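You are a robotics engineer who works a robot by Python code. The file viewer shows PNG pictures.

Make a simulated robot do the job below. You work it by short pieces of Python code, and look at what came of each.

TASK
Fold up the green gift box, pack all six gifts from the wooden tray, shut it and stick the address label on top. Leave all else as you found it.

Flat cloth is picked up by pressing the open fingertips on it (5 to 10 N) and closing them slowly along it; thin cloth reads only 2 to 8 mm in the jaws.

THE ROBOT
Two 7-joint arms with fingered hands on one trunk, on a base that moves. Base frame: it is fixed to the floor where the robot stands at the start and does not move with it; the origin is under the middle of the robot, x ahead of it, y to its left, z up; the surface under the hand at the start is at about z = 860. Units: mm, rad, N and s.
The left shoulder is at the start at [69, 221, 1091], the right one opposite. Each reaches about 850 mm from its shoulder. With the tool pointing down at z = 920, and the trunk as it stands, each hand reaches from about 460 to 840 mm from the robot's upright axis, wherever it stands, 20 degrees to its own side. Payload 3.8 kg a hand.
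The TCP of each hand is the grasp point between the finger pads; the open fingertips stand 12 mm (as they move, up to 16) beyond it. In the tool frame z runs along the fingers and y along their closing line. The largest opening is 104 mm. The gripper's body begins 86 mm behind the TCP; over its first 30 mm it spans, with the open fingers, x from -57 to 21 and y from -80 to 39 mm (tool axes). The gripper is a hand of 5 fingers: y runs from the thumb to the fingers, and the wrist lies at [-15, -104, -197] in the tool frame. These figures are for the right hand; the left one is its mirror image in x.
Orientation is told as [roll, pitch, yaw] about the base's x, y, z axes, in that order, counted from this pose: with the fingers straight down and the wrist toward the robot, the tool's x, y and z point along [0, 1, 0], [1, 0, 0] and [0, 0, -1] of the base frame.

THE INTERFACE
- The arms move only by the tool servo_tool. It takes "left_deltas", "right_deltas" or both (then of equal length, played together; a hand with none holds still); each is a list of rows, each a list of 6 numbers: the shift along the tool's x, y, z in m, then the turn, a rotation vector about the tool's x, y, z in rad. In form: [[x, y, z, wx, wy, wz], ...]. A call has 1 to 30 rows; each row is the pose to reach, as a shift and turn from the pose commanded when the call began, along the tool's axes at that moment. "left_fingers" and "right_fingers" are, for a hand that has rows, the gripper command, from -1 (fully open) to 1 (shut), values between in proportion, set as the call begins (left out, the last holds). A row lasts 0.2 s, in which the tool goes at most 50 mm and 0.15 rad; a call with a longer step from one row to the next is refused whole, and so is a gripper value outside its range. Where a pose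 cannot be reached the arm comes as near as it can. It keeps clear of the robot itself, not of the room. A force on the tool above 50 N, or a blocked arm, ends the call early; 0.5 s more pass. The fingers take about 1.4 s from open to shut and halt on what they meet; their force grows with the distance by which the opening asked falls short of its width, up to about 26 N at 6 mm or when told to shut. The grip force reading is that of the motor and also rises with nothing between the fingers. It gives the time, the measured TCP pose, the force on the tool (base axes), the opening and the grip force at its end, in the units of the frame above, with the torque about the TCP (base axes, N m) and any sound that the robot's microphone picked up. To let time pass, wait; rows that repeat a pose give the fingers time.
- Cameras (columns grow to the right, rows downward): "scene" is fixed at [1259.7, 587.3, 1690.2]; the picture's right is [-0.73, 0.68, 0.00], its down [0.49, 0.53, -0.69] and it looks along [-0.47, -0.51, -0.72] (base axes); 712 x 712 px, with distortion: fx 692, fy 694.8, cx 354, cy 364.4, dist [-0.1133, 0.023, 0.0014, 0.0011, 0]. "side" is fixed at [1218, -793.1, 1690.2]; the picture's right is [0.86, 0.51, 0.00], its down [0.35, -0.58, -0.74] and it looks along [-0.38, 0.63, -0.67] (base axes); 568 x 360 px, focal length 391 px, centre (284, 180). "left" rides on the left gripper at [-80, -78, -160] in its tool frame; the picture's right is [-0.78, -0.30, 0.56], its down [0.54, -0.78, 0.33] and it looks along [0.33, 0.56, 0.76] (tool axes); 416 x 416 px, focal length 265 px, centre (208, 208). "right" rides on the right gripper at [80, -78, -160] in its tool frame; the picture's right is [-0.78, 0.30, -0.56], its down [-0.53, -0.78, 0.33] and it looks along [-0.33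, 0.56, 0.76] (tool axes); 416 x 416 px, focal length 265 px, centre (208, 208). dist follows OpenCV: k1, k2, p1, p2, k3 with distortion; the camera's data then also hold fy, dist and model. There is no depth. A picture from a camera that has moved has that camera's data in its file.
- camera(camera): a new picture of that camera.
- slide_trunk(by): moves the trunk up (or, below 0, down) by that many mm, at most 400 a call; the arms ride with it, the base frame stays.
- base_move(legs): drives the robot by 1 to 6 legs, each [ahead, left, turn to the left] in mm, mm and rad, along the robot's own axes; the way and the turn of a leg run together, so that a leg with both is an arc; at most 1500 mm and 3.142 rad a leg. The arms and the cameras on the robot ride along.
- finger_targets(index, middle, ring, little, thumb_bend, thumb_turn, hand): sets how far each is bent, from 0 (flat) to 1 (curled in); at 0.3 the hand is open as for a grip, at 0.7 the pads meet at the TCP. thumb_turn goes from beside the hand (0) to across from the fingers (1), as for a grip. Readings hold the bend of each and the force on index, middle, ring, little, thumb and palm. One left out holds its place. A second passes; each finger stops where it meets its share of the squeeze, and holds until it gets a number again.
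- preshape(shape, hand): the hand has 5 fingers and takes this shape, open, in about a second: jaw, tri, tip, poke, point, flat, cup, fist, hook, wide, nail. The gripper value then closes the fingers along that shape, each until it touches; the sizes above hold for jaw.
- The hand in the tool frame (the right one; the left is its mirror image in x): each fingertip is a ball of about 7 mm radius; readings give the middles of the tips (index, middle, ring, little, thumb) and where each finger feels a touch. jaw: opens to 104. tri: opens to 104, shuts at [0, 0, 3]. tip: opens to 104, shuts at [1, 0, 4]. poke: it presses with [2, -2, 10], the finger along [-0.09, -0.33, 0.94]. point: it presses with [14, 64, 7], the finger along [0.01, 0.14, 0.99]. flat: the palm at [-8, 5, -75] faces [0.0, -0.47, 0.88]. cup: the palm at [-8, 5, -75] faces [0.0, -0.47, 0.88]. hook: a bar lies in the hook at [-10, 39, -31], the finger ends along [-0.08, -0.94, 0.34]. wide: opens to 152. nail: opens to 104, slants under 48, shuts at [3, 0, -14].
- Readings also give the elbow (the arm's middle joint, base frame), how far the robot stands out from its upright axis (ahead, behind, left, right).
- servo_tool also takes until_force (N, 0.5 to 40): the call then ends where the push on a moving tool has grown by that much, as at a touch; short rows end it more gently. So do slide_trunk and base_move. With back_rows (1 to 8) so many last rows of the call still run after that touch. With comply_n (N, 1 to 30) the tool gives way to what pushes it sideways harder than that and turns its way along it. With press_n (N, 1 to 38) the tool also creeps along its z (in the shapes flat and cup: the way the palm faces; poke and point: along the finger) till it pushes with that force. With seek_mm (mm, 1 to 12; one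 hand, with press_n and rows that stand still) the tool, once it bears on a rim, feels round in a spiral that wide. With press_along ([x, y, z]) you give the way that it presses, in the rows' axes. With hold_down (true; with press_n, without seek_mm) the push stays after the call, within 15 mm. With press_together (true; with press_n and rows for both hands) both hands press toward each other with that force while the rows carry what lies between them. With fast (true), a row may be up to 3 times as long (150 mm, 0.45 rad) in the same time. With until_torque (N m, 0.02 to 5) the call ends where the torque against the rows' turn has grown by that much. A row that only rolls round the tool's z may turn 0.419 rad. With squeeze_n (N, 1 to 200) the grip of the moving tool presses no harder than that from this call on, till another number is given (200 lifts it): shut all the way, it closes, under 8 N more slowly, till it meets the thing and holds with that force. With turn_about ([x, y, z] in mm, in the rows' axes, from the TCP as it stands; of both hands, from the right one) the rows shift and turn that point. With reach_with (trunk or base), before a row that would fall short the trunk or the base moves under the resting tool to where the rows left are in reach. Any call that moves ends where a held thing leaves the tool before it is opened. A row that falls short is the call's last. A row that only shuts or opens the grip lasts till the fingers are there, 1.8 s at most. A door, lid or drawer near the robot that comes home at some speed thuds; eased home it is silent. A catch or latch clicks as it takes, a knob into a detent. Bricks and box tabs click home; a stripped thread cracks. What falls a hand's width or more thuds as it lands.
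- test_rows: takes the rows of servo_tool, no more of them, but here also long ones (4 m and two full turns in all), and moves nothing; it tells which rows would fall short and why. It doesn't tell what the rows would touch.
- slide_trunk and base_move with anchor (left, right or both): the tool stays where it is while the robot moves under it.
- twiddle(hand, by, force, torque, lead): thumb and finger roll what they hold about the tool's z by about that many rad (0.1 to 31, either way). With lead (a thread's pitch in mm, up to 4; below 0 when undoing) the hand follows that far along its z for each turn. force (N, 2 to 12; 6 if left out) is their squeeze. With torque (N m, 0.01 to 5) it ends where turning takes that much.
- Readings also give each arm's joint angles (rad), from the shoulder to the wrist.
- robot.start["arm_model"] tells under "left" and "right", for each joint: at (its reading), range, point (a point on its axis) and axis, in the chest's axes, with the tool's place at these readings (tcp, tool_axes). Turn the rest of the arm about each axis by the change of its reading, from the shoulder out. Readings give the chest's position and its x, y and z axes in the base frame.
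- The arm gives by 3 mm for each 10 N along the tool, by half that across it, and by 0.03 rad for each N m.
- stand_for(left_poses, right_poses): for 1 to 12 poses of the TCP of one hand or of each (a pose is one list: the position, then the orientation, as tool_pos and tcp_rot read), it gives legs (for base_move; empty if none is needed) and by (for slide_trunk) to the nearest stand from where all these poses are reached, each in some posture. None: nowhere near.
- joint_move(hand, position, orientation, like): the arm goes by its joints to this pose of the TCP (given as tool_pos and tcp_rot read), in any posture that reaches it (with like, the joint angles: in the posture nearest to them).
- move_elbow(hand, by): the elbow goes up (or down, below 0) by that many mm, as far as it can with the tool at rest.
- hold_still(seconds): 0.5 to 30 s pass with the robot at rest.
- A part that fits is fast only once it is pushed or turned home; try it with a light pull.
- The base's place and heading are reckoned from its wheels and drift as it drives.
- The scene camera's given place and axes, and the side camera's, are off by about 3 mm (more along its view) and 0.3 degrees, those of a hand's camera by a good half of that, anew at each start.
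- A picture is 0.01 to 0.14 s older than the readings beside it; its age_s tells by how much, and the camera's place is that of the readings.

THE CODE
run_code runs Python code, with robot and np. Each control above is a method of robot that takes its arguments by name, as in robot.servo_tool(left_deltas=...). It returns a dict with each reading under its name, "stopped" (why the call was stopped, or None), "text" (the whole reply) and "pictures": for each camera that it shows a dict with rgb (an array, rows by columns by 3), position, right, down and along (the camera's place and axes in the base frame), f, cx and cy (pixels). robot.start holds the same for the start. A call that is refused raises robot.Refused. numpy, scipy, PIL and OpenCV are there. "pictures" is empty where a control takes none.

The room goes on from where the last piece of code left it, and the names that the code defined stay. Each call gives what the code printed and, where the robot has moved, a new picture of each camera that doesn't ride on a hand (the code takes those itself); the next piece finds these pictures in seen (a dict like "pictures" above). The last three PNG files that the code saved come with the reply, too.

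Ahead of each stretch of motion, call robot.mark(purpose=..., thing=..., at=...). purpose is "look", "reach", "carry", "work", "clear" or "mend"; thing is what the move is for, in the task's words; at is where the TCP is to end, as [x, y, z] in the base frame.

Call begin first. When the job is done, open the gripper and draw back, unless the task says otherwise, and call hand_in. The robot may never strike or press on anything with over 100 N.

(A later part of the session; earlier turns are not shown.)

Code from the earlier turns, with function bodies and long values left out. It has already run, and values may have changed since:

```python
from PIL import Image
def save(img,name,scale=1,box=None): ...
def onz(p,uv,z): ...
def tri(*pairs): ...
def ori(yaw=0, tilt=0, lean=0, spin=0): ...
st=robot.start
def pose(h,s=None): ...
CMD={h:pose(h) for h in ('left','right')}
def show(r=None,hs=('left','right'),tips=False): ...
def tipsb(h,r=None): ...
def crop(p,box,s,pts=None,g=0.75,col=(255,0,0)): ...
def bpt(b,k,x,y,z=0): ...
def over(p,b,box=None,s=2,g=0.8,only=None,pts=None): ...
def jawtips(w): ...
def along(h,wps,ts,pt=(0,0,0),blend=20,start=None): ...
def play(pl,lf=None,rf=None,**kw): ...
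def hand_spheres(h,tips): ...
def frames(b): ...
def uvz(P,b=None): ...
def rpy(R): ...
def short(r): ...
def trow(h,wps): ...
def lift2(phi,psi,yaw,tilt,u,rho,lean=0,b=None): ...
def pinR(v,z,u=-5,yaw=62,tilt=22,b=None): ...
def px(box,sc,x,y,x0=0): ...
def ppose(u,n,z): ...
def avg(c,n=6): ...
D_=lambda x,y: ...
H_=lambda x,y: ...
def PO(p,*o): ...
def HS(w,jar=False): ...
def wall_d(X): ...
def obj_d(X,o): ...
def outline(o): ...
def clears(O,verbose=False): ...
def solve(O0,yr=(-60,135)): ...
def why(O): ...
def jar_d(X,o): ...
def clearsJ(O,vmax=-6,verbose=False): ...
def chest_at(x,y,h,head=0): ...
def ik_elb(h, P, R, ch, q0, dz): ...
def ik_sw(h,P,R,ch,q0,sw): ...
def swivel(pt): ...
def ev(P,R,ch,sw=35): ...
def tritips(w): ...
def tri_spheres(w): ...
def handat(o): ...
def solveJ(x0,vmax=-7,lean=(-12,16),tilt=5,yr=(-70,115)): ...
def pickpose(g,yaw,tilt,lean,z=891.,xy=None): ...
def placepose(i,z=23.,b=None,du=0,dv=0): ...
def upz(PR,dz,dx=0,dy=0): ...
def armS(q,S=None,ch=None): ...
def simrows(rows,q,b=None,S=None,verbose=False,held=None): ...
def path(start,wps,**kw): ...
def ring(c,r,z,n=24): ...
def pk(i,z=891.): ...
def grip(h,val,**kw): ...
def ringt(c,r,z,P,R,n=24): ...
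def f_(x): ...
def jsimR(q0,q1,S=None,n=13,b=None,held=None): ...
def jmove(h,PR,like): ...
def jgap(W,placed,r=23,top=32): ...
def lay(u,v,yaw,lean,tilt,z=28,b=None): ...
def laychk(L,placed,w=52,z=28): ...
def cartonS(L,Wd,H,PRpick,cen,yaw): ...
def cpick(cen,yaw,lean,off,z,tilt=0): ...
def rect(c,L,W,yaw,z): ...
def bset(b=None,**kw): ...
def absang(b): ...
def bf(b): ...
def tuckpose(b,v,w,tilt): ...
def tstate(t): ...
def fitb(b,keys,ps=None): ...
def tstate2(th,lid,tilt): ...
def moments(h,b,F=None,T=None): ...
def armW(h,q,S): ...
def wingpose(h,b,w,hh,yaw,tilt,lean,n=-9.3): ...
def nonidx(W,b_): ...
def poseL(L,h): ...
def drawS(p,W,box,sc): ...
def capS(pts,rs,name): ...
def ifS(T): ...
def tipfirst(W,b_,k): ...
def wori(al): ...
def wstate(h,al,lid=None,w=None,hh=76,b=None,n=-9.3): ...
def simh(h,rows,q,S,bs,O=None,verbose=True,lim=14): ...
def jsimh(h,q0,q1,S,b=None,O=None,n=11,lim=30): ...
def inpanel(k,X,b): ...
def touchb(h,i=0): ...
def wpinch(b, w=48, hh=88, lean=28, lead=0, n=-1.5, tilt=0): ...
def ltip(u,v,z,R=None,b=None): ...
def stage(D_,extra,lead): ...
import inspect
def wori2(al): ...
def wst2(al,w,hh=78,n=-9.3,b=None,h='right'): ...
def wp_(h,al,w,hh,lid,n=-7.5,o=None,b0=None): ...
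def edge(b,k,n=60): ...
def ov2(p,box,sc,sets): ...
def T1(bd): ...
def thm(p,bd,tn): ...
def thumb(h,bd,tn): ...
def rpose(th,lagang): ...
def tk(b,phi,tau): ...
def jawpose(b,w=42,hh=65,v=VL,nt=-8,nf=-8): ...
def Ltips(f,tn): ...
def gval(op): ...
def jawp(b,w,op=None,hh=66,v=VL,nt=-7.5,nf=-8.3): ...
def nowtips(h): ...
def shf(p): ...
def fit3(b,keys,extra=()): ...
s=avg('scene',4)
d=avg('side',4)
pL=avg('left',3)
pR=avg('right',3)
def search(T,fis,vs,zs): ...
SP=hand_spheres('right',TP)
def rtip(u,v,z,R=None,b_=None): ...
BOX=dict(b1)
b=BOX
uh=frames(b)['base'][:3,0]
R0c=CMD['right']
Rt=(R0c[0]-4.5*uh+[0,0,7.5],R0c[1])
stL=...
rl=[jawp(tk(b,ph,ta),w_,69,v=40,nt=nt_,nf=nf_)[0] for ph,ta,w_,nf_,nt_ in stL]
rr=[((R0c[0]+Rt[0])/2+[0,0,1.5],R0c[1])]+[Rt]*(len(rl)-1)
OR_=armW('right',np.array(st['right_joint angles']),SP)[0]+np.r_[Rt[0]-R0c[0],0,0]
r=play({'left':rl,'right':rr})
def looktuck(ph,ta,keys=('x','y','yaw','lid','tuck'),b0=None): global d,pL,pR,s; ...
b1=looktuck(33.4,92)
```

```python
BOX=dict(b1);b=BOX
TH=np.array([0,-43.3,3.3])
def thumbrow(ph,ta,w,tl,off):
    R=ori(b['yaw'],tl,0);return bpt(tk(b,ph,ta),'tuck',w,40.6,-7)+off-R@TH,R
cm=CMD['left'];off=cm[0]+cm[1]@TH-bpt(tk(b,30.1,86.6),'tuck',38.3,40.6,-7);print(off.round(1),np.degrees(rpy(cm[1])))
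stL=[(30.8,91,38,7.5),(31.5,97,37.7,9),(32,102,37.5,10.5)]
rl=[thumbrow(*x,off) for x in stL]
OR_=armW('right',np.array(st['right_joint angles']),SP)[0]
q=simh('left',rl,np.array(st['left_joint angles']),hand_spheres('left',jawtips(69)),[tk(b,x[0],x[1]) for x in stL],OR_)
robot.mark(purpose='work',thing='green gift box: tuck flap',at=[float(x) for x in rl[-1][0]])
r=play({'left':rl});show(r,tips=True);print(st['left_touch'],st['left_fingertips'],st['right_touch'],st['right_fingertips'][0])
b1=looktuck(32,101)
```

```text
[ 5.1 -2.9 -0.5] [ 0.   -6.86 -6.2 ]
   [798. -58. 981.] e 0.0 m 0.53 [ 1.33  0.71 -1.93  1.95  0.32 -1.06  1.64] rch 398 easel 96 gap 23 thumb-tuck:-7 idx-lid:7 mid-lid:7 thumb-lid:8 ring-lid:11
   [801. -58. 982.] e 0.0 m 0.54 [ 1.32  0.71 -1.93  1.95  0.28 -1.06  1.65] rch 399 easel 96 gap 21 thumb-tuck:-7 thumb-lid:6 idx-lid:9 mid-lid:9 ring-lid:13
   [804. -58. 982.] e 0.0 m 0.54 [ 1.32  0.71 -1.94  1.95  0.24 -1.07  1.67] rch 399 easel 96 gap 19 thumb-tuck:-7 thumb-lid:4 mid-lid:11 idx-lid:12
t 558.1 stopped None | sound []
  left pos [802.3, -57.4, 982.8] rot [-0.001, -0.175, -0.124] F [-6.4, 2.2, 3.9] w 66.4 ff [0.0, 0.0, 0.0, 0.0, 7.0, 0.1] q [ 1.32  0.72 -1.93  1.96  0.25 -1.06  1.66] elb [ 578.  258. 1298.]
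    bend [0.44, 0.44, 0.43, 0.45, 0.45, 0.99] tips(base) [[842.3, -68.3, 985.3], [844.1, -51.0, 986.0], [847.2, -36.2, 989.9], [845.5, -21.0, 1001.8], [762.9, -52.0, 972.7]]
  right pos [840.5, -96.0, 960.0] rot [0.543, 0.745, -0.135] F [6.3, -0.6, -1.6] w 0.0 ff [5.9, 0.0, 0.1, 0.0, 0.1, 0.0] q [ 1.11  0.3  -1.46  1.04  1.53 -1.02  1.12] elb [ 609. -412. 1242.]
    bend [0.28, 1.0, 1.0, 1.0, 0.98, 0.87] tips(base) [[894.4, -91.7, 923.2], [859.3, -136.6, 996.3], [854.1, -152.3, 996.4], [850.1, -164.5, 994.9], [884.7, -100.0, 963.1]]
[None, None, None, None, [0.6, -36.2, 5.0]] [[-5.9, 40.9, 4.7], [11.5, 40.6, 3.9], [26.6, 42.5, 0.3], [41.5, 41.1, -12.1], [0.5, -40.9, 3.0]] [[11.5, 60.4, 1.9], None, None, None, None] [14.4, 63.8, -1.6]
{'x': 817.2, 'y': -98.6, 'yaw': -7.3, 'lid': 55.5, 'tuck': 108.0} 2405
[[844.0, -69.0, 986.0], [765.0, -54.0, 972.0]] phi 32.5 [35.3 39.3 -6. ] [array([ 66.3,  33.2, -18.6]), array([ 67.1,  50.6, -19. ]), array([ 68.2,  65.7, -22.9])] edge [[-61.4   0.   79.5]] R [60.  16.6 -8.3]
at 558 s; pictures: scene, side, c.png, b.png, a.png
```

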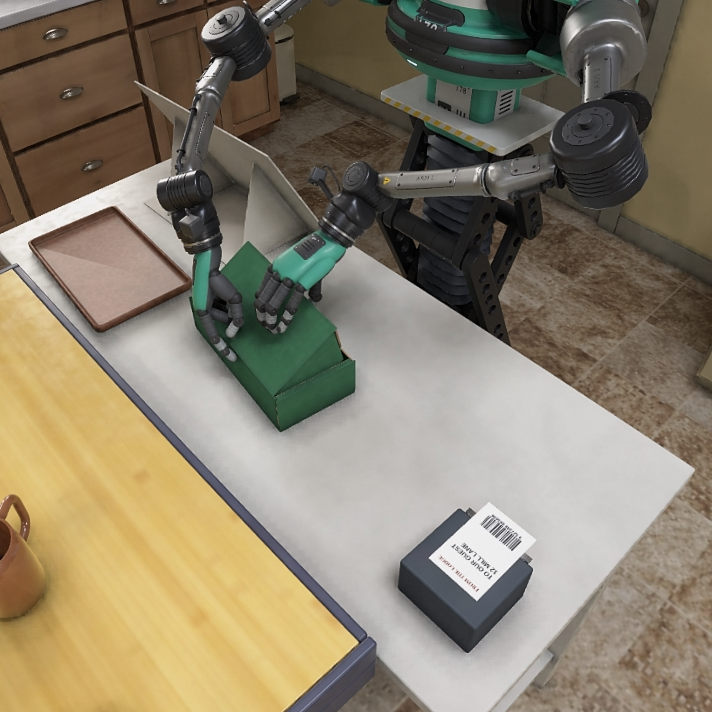

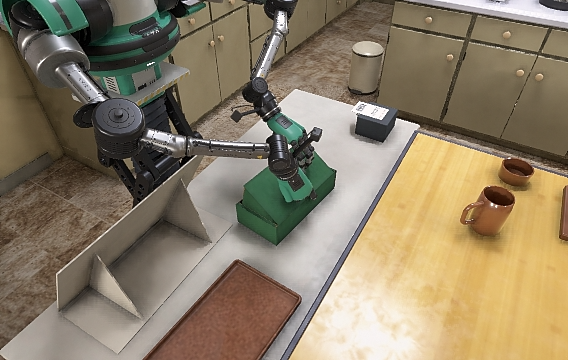

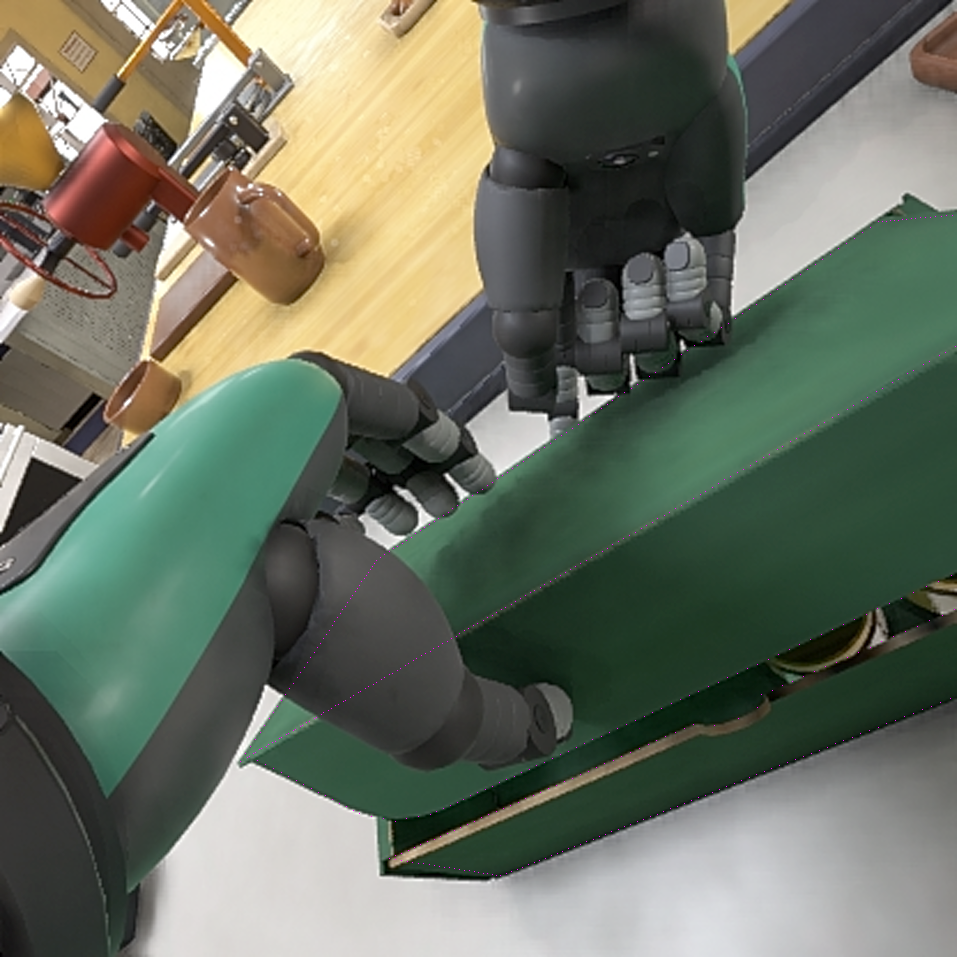

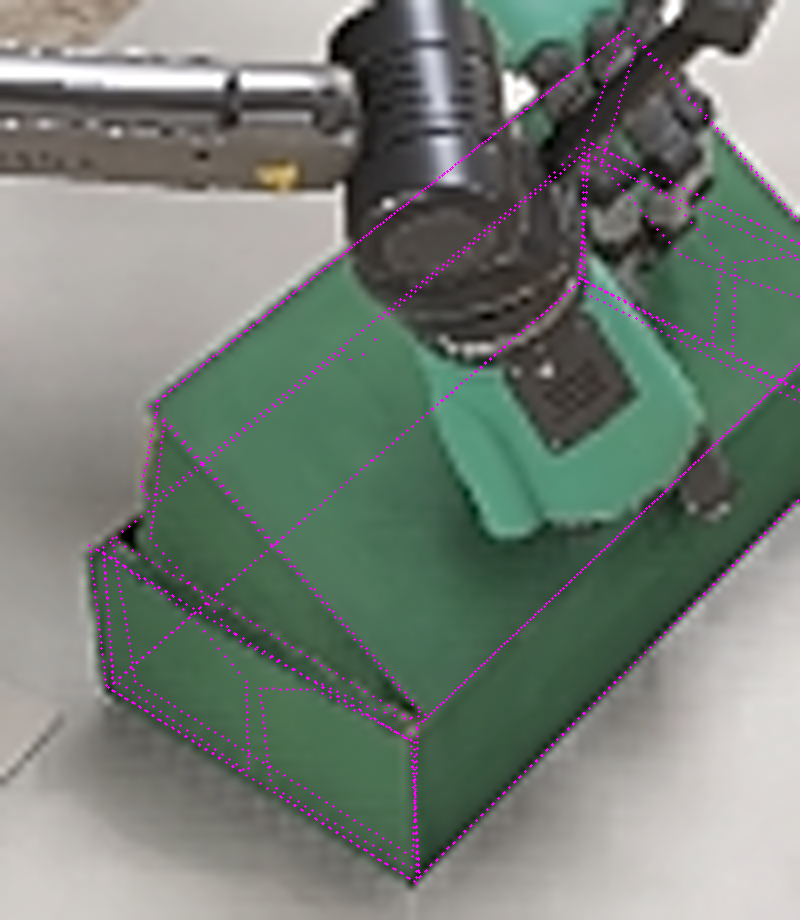

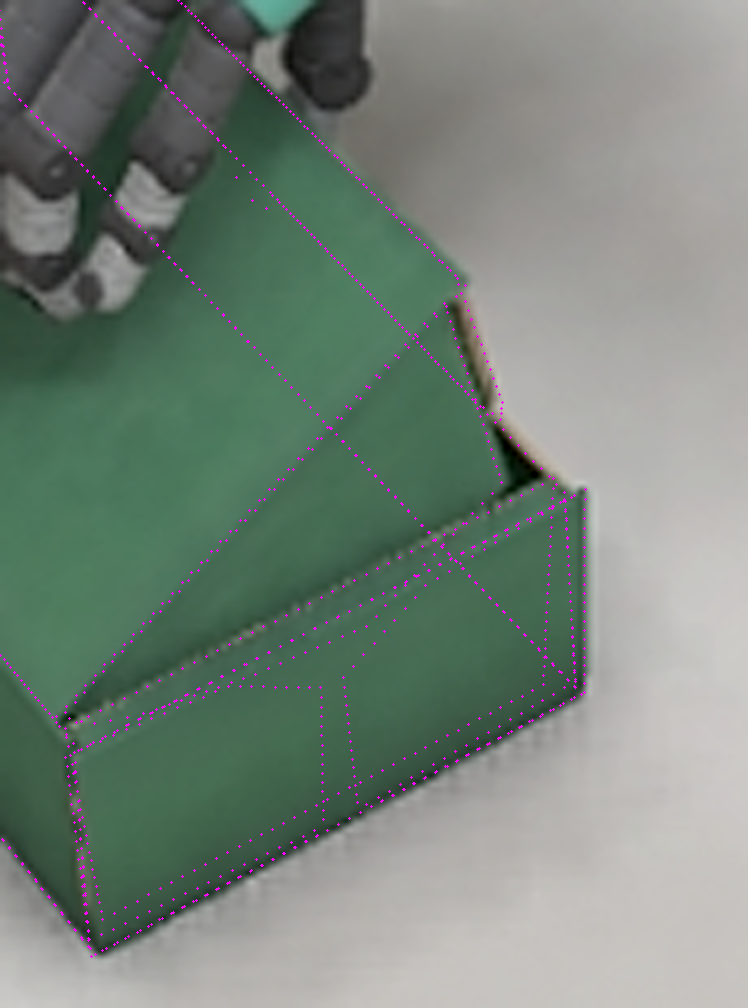

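```python
BOX=dict(b1);b=BOX
cm=CMD['left'];off=cm[0]+cm[1]@TH-bpt(tk(b,32.5,108),'tuck',35.3,39.3,-7);print(off.round(1))
def thumbrow(ph,ta,w,tl,off):
    R=ori(b['yaw'],tl,0);return bpt(tk(b,ph,ta),'tuck',w,39.3,-7)+off-R@TH,R
stL=[(31.3,108,35.5,10.5),(29,108,35.7,11),(26.5,108,36,11.5),(24,107.5,36.3,12.5),(22.5,107,36.5,13.5)]
rl=[thumbrow(*x,off) for x in stL]
OR_=armW('right',np.array(st['right_joint angles']),SP)[0]
q=simh('left',rl,np.array(st['left_joint angles']),hand_spheres('left',jawtips(69)),[tk(b,x[0],x[1]) for x in stL],OR_)
robot.mark(purpose='work',thing='green gift box: tuck flap into the box',at=[float(x) for x in rl[-1][0]])
r=play({'left':rl});show(r,tips=True);print(st['left_touch'],st['left_fingertips'],st['right_touch'],st['right_fingertips'][0])
b1=looktuck(23.5,107)
```

```text
[ 0.5 -1.6 -1.9]
   [803. -59. 979.] e 0.0 m 0.54 [ 1.31  0.71 -1.94  1.95  0.23 -1.06  1.67] rch 399 easel 97 gap 21 thumb-tuck:-5 thumb-lid:4 mid-lid:9 idx-lid:10 ring-lid:13
   [802. -59. 974.] e 0.0 m 0.54 [ 1.29  0.71 -1.94  1.94  0.2  -1.06  1.69] rch 399 easel 97 gap 22 thumb-tuck:-5 thumb-lid:3 idx-lid:7 mid-lid:7 ring-lid:11
   [800. -58. 969.] e 0.0 m 0.55 [ 1.28  0.71 -1.95  1.94  0.17 -1.06  1.7 ] rch 401 easel 98 gap 24 thumb-tuck:-5 thumb-lid:2 mid-lid:4 idx-lid:5 ring-lid:8
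   [799. -58. 963.] e 0.0 m 0.55 [ 1.26  0.71 -1.95  1.93  0.13 -1.06  1.73] rch 402 easel 98 gap 25 thumb-tuck:-4 thumb-lid:1 idx-lid:2 mid-lid:2 ring-lid:6 thumb-front:11
   [798. -58. 961.] e 0.0 m 0.55 [ 1.25  0.71 -1.96  1.93  0.09 -1.06  1.75] rch 402 easel 98 gap 27 thumb-tuck:-4 mid-lid:1 thumb-lid:1 idx-lid:2 ring-lid:5 thumb-front:7
t 559.9 stopped None | sound []
  left pos [796.0, -58.4, 960.4] rot [0.001, -0.232, -0.128] F [-5.3, 2.5, 3.5] w 69.9 ff [0.0, 0.1, 0.0, 0.0, 5.3, 0.0] q [ 1.26  0.7  -1.97  1.94  0.1  -1.06  1.75] elb [ 576.  255. 1283.]
    bend [0.44, 0.44, 0.43, 0.44, 0.43, 0.99] tips(base) [[835.8, -69.5, 965.2], [837.5, -52.1, 966.0], [840.5, -37.3, 969.9], [837.9, -21.6, 981.3], [755.6, -53.6, 947.0]]
  right pos [841.5, -96.6, 960.5] rot [0.54, 0.745, -0.138] F [6.6, -1.0, -2.8] w 96.2 ff [7.0, 0.0, 0.0, 0.0, 0.1, 0.0] q [ 1.11  0.3  -1.46  1.04  1.53 -1.02  1.12] elb [ 608. -414. 1242.]
    bend [0.3, 1.0, 1.0, 1.0, 0.98, 0.87] tips(base) [[892.5, -92.9, 923.4], [860.3, -137.1, 996.9], [855.1, -152.8, 997.0], [851.0, -165.0, 995.5], [885.7, -100.7, 963.6]]
[None, None, None, None, [0.3, -37.1, 4.4]] [[-5.9, 40.9, 4.7], [11.5, 40.6, 3.9], [26.6, 42.5, 0.3], [41.9, 40.7, -11.8], [-0.4, -42.7, 3.7]] [[11.2, 58.8, 2.1], None, None, None, None] [12.6, 61.9, -0.2]
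{'x': 816.5, 'y': -98.8, 'yaw': -7.1, 'lid': 65.8, 'tuck': 107.7} 2694
[[838.0, -69.0, 966.0], [757.0, -53.0, 947.0]] phi 22.200000000000003 [37.9 37.3 -7. ] [array([59.5, 31.5, -9.5]), array([ 60.1,  48.9, -10. ]), array([ 60.6,  64. , -14.1])] edge [[-61.2  -0.   56.4]] R [60.2 15.3 -7.3]
at 560 s; pictures: scene, side, c.png, b.png, a.png
```

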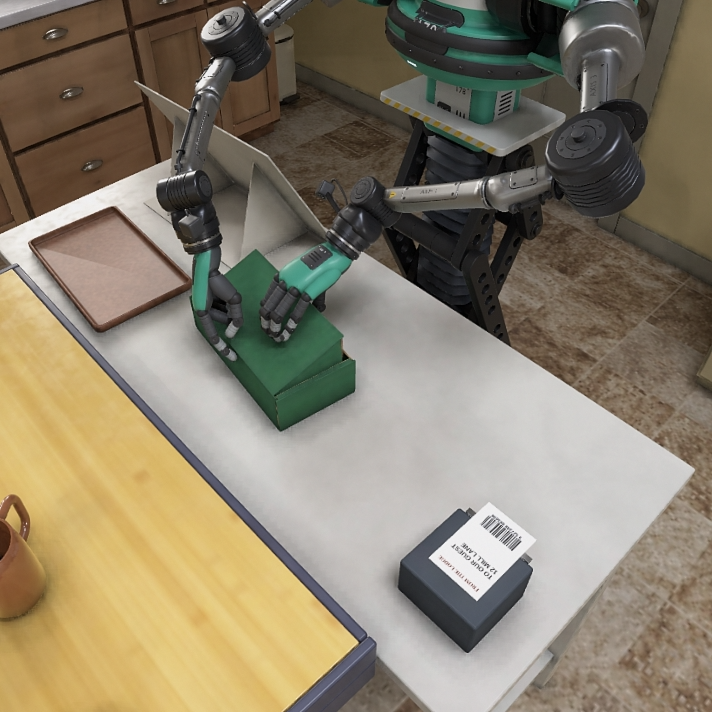

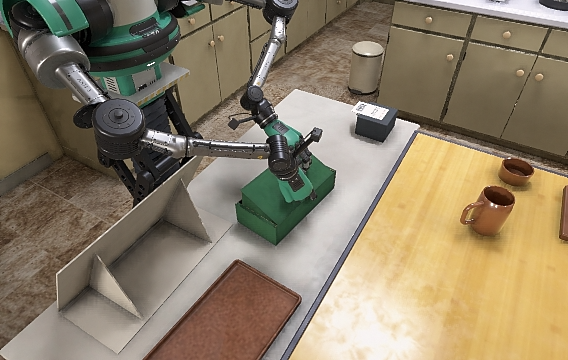

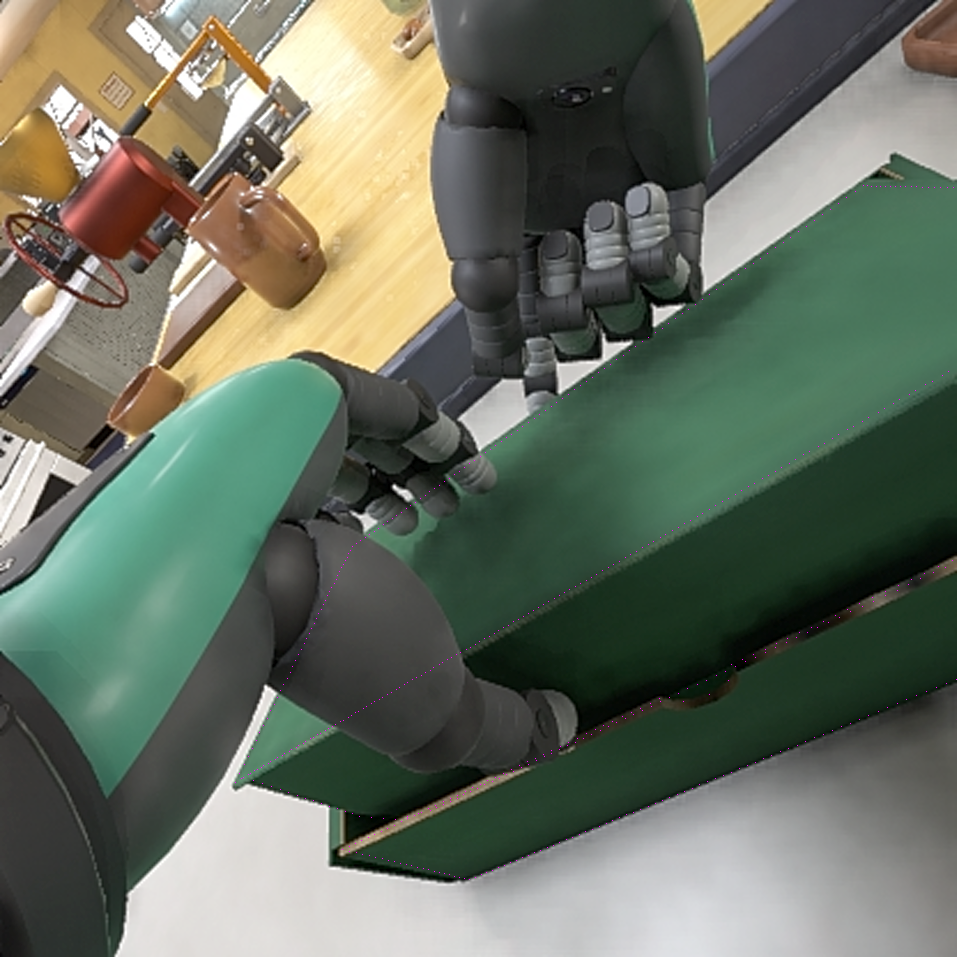

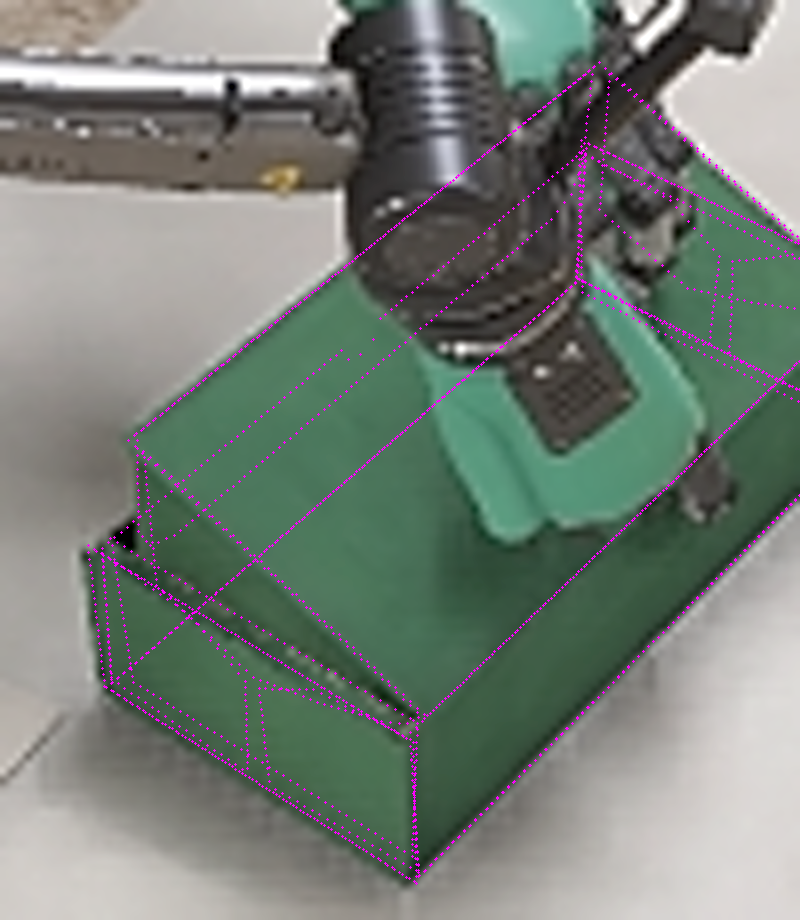

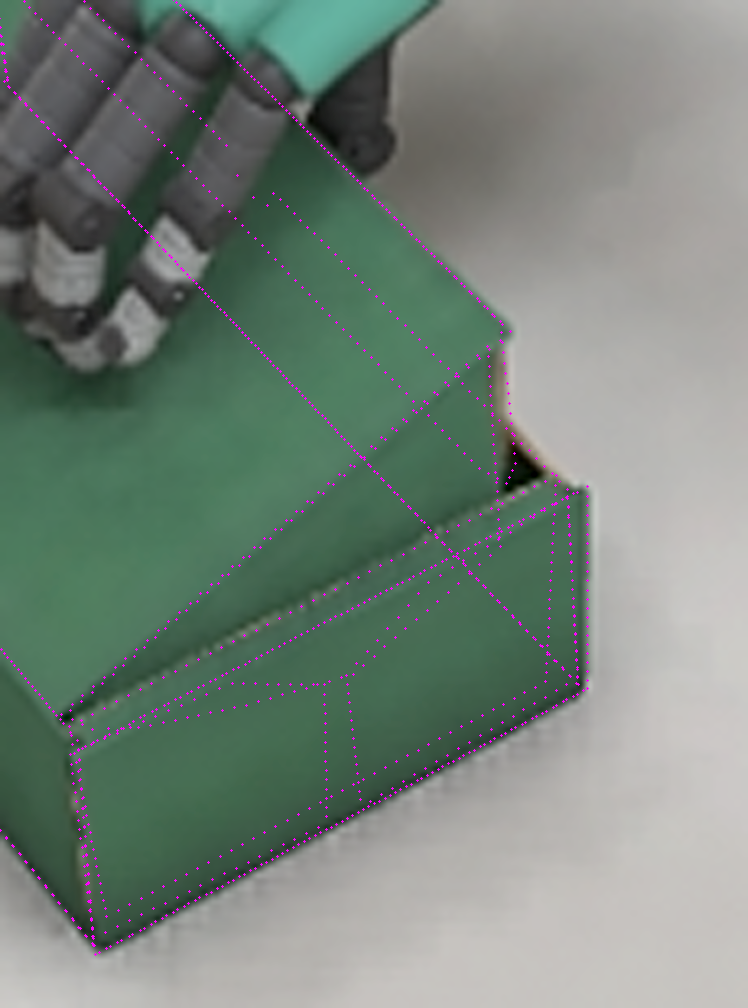

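```python
BOX=dict(b1);b=BOX
TF=np.array([2.8,40.7,4.3])
cm=CMD['left'];print(inpanel('lid',cm[0]+cm[1]@TF,b))
def fingrow(ph,hh,n,tl,v=38):
    R=ori(b['yaw'],tl,0);return bpt(tk(b,ph,95),'lid',hh,v,n)-R@TF,R
stL=[(22.2,66,-8,13),(22,78,-7.5,12),(21,90,-7,10),(17.5,97,-6.5,8),(13,100,-6.5,6),(8.5,100,-6.5,4),(4.5,100,-6.5,3),(1.5,100,-6,2),(-1,100,-6,2),(-2.5,100,-6,2)]
rl=[fingrow(*x) for x in stL]
R0c=CMD['right']
rr=along('right',[(R0c[0]+uh*12+[0,0,6],R0c[1]),rtip(92,-45,118)],[.03,.1,.25,.45,.65,.82,.94,1,1,1],blend=8)
q=simh('right',rr[::3],np.array(st['right_joint angles']),SP,[tk(b,x[0],95) for x in stL][::3])
OR_=armW('right',np.array(st['right_joint angles']),SP)[0]
q=simh('left',rl,np.array(st['left_joint angles']),hand_spheres('left',jawtips(69)),[tk(b,x[0],np.interp(x[0],[0,22],[89,103])) for x in stL],OR_)
```

```text
[ 58.3  40.8 -10.7]
   [839. -96. 961.] e 0.0 m 0.67 [ 1.11  0.3  -1.46  1.03  1.53 -1.02  1.11] rch 568 easel 56  idx-back:-4 idx-lid:4
   [ 850. -121.  985.] e 0.0 m 0.73 [ 1.14  0.36 -1.44  1.07  1.56 -1.07  1.09] rch 563 easel 72  
   [ 851. -156. 1014.] e 0.0 m 0.84 [ 1.17  0.47 -1.41  1.18  1.59 -1.13  1.09] rch 549 easel 90  
   [ 851. -160. 1018.] e 0.0 m 0.84 [ 1.18  0.49 -1.41  1.19  1.59 -1.13  1.09] rch 547 easel 92  
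   [789. -60. 961.] e 0.0 m 0.52 [ 1.26  0.7  -1.97  1.96  0.1  -1.09  1.76] rch 395 easel 96 gap 32 mid-lid:-1 idx-lid:0 thumb-tuck:1 ring-lid:3 thumb-front:8 thumb-lid:8
   [778. -59. 966.] e 0.0 m 0.48 [ 1.27  0.72 -1.98  2.01  0.12 -1.11  1.75] rch 385 easel 97 gap 42 idx-lid:-1 mid-lid:-1 ring-lid:3 thumb-tuck:13
   [766. -57. 970.] e 0.0 m 0.44 [ 1.28  0.74 -1.98  2.05  0.16 -1.13  1.73] rch 375 easel 99 gap 51 idx-lid:-2 mid-lid:-2 ring-lid:2
   [757. -56. 968.] e 0.0 m 0.42 [ 1.29  0.75 -1.98  2.06  0.2  -1.13  1.71] rch 371 easel 100 gap 57 mid-lid:-3 idx-lid:-2 ring-lid:2
   [752. -55. 963.] e 0.0 m 0.43 [ 1.29  0.75 -1.98  2.06  0.24 -1.12  1.7 ] rch 372 easel 100 gap 60 mid-lid:-3 idx-lid:-2 ring-lid:2
   [750. -55. 957.] e 0.0 m 0.45 [ 1.29  0.74 -1.98  2.04  0.29 -1.11  1.68] rch 377 easel 99 gap 61 mid-lid:-3 idx-lid:-2 ring-lid:2
   [748. -55. 950.] e 0.0 m 0.46 [ 1.29  0.73 -1.98  2.02  0.3  -1.1   1.67] rch 381 easel 98 gap 62 mid-lid:-3 idx-lid:-2 ring-lid:2
   [748. -55. 945.] e 0.0 m 0.48 [ 1.28  0.72 -1.98  2.01  0.32 -1.08  1.66] rch 385 easel 97 gap 62 idx-lid:-3 mid-lid:-3 ring-lid:1
   [748. -55. 941.] e 0.0 m 0.49 [ 1.27  0.72 -1.99  2.    0.31 -1.08  1.67] rch 387 easel 97 gap 62 idx-lid:-3 mid-lid:-3 ring-lid:1
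   [747. -55. 938.] e 0.0 m 0.49 [ 1.27  0.71 -1.99  1.99  0.3  -1.08  1.67] rch 389 easel 97 gap 63 idx-lid:-3 mid-lid:-3 ring-lid:1
at 560 s; pictures: none, as the robot has not moved
```

```python
robot.mark(purpose='work',thing='green gift box: press the lid shut',at=[float(x) for x in rl[-1][0]])
r=play({'left':rl,'right':rr},until_force=12);show(r,tips=True);print(st['left_touch'],st['left_fingertips'],r.get('heard'))
s=avg('scene',4);d=avg('side',4);pL=avg('left',3);pR=avg('right',3)
b1=fit3(tk(BOX,0,89),['x','y','yaw'],[pL]);print([inpanel('lid',t,b1) for t in tipsb('left')[:3]])
Image.fromarray(crop(pL,(0,0,416,416),2.3)).save('c.png')
Image.fromarray(crop(pR,(0,0,416,416),2.3)).save('b.png')
Image.fromarray(over(shf(s),b1,box=(180,240,380,440),s=5,only=['lid','front','ol','sl'])).save('a.png')
```

```text
t 564.9 stopped None | sound []
  left pos [748.1, -56.4, 939.8] rot [-0.001, -0.043, -0.127] F [0.1, -0.7, 6.2] w 68.9 ff [0.1, 6.3, 0.0, 0.0, 0.0, 0.0] q [ 1.26  0.72 -1.98  1.99  0.29 -1.07  1.67] elb [ 572.  260. 1285.]
    bend [0.44, 0.45, 0.43, 0.44, 0.43, 0.99] tips(base) [[788.1, -67.5, 936.9], [788.7, -50.2, 937.1], [793.6, -35.4, 941.3], [793.2, -19.9, 953.3], [707.0, -52.4, 934.9]]
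  right pos [851.8, -159.9, 1017.3] rot [0.546, 0.751, -0.131] F [-0.8, -0.3, 0.4] w 0.0 ff [0.0, 0.1, 0.0, 0.1, 0.0, 0.0] q [ 1.18  0.48 -1.41  1.17  1.6  -1.13  1.08] elb [ 604. -462. 1268.]
    bend [0.29, 1.0, 1.0, 1.0, 0.98, 0.87] tips(base) [[903.5, -155.3, 980.5], [870.9, -200.5, 1053.4], [865.7, -216.3, 1053.4], [861.7, -228.5, 1051.9], [896.0, -163.9, 1020.2]]
[None, [10.1, 39.7, 12.4], None, None, None] [[-5.9, 40.9, 4.7], [11.3, 39.3, 4.4], [26.6, 42.5, 0.3], [41.9, 40.7, -11.8], [-1.2, -41.5, 3.1]] None
{'x': 809.6, 'y': -102.5, 'yaw': -5.5} 2588
[array([91.8, 32.8, -2.9]), array([92.9, 50.1, -3.1]), array([89.4, 65.3, -7.3])]
at 565 s; pictures: scene, side, c.png, b.png, a.png
```

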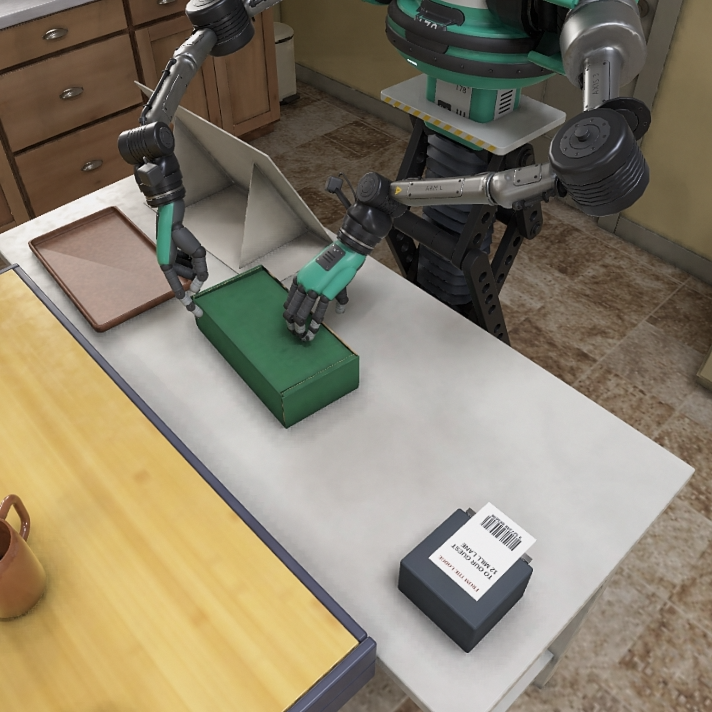

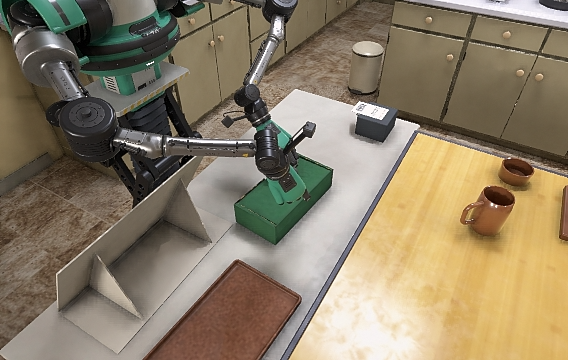

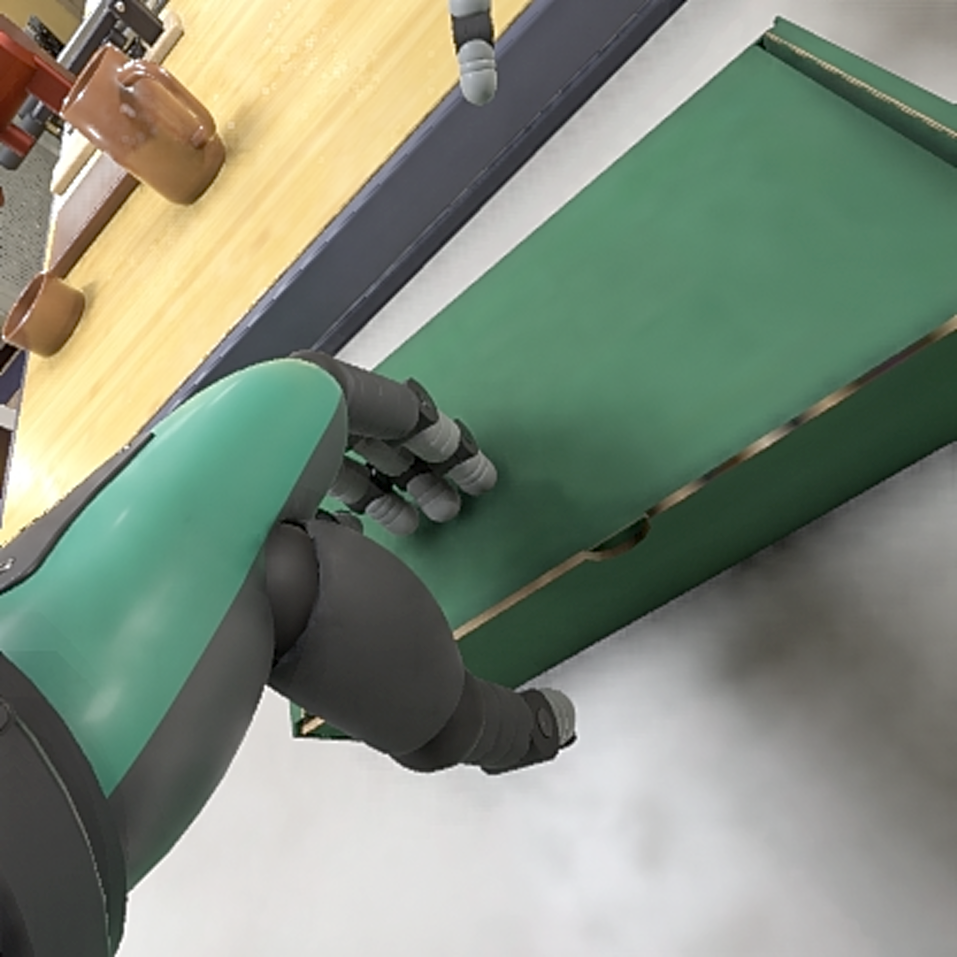

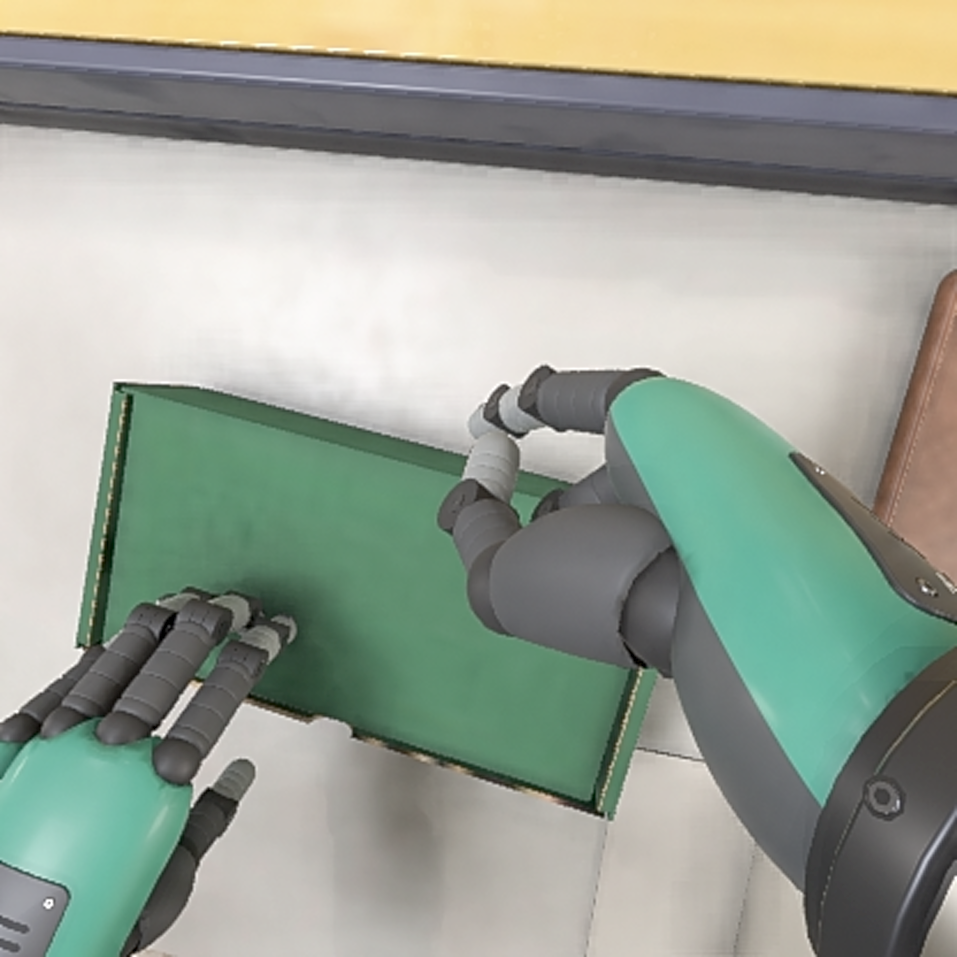

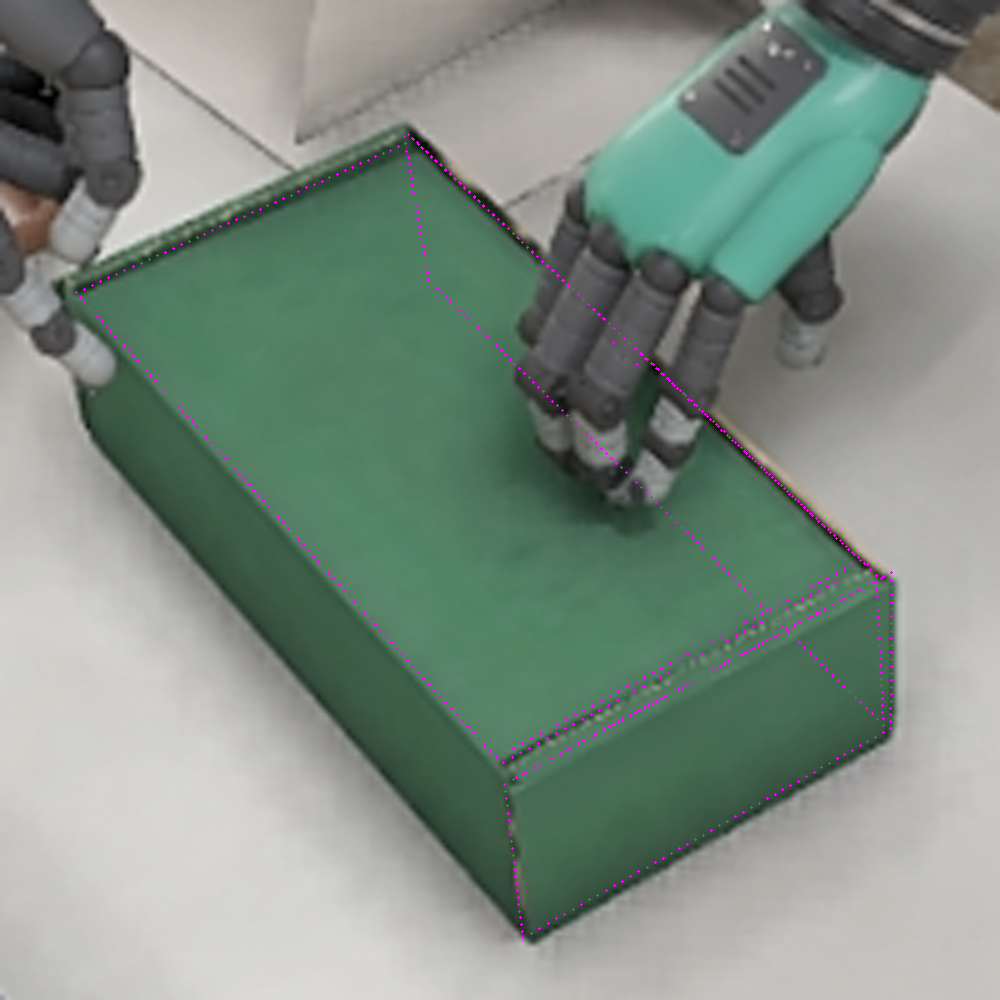

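```python
BOX=dict(b1)
s=avg('scene',8);d=avg('side',8)
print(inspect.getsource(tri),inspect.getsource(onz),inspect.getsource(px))
save(s['rgb'],'a.png',6,(390,490,550,660));save(d['rgb'],'b.png',16,(345,92,405,148))
```

```text
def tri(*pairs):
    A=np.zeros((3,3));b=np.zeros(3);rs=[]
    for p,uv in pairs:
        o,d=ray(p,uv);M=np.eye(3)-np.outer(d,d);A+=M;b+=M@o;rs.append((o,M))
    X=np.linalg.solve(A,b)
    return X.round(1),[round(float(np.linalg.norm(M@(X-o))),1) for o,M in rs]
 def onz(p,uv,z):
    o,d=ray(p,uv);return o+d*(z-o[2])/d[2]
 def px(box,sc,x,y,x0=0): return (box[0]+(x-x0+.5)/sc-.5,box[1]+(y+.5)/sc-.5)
at 565 s; pictures: a.png, b.png
```

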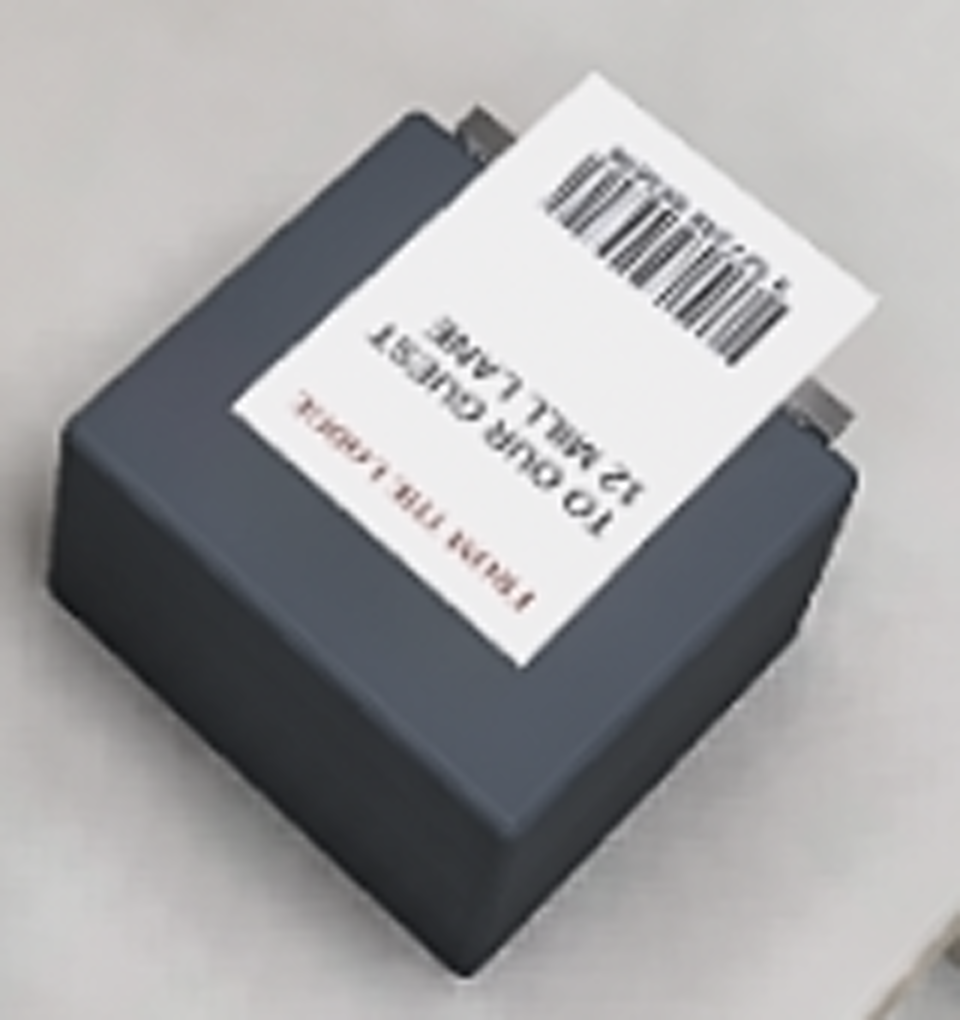

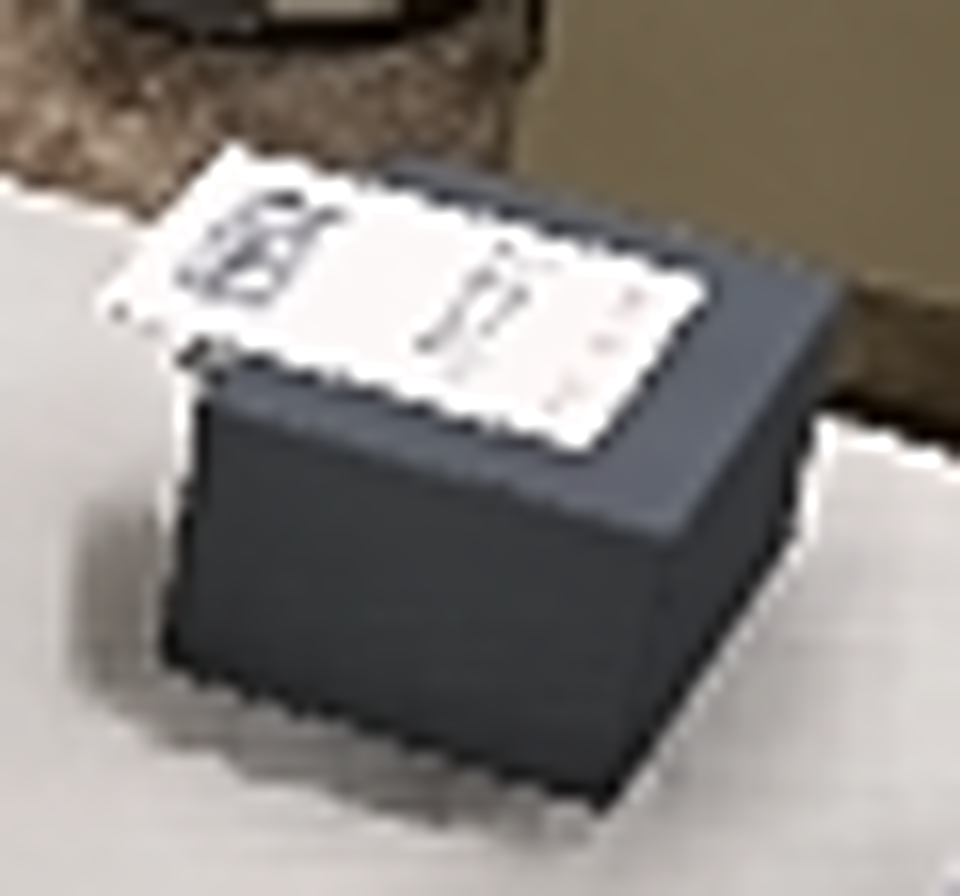

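```python
bs_=(390,490,550,660);bd_=(345,92,405,148)
S1=shf(s);D1=shf(d)
cs={'FR':((595,68),(92,304)),'FL':((882,297),(232,142)),'BL':((523,670),(712,282)),'BR':((229,407),(585,452))}
LC={}
for k,(a,c_) in cs.items():
    X,e=tri((S1,px(bs_,6,*a)),(D1,px(bd_,16,*c_)));LC[k]=X;print(k,X,e)
print('dispenser back right top',tri((S1,px(bs_,6,62,440)),(D1,px(bd_,16,675,545))),'bottom',tri((S1,px(bs_,6,48,592)),(D1,px(bd_,16,602,815))))
print('bar right',tri((S1,px(bs_,6,476,102)),(D1,px(bd_,16,172,358))))
zz=np.mean([LC[k][2] for k in LC])
for k,(a,c_) in cs.items():print(k,onz(S1,px(bs_,6,*a),zz).round(1))
for a in((476,102),(452,128),(856,416),(832,442),(418,110),(860,475)):print(a,onz(S1,px(bs_,6,*a),zz-2).round(1))
```

```text
FR [810.  348.8 936.4] [0.1, 0.1]
FL [810.7 425.2 938.6] [0.3, 0.3]
BL [924.8 426.9 937.4] [0.5, 0.5]
BR [924.5 349.7 936.2] [0.2, 0.2]
dispenser back right top (array([952.4, 331. , 932.9]), [0.1, 0.1]) bottom (array([949.8, 329.9, 860.9]), [0.6, 0.6])
bar right (array([834.6, 337. , 936.7]), [0.3, 0.3])
FR [810.3 349.  937.2]
FL [809.6 424.8 937.2]
BL [924.2 426.8 937.2]
BR [924.7 350.  937.2]
(476, 102) [834.  336.5 935.2]
(452, 128) [842.5 337.2 935.2]
(856, 416) [833.7 437.3 935.2]
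(832, 442) [841.8 437.5 935.2]
(418, 110) [844.5 329.4 935.2]
(860, 475) [843.5 445.9 935.2]
at 565 s; pictures: none, as the robot has not moved
```

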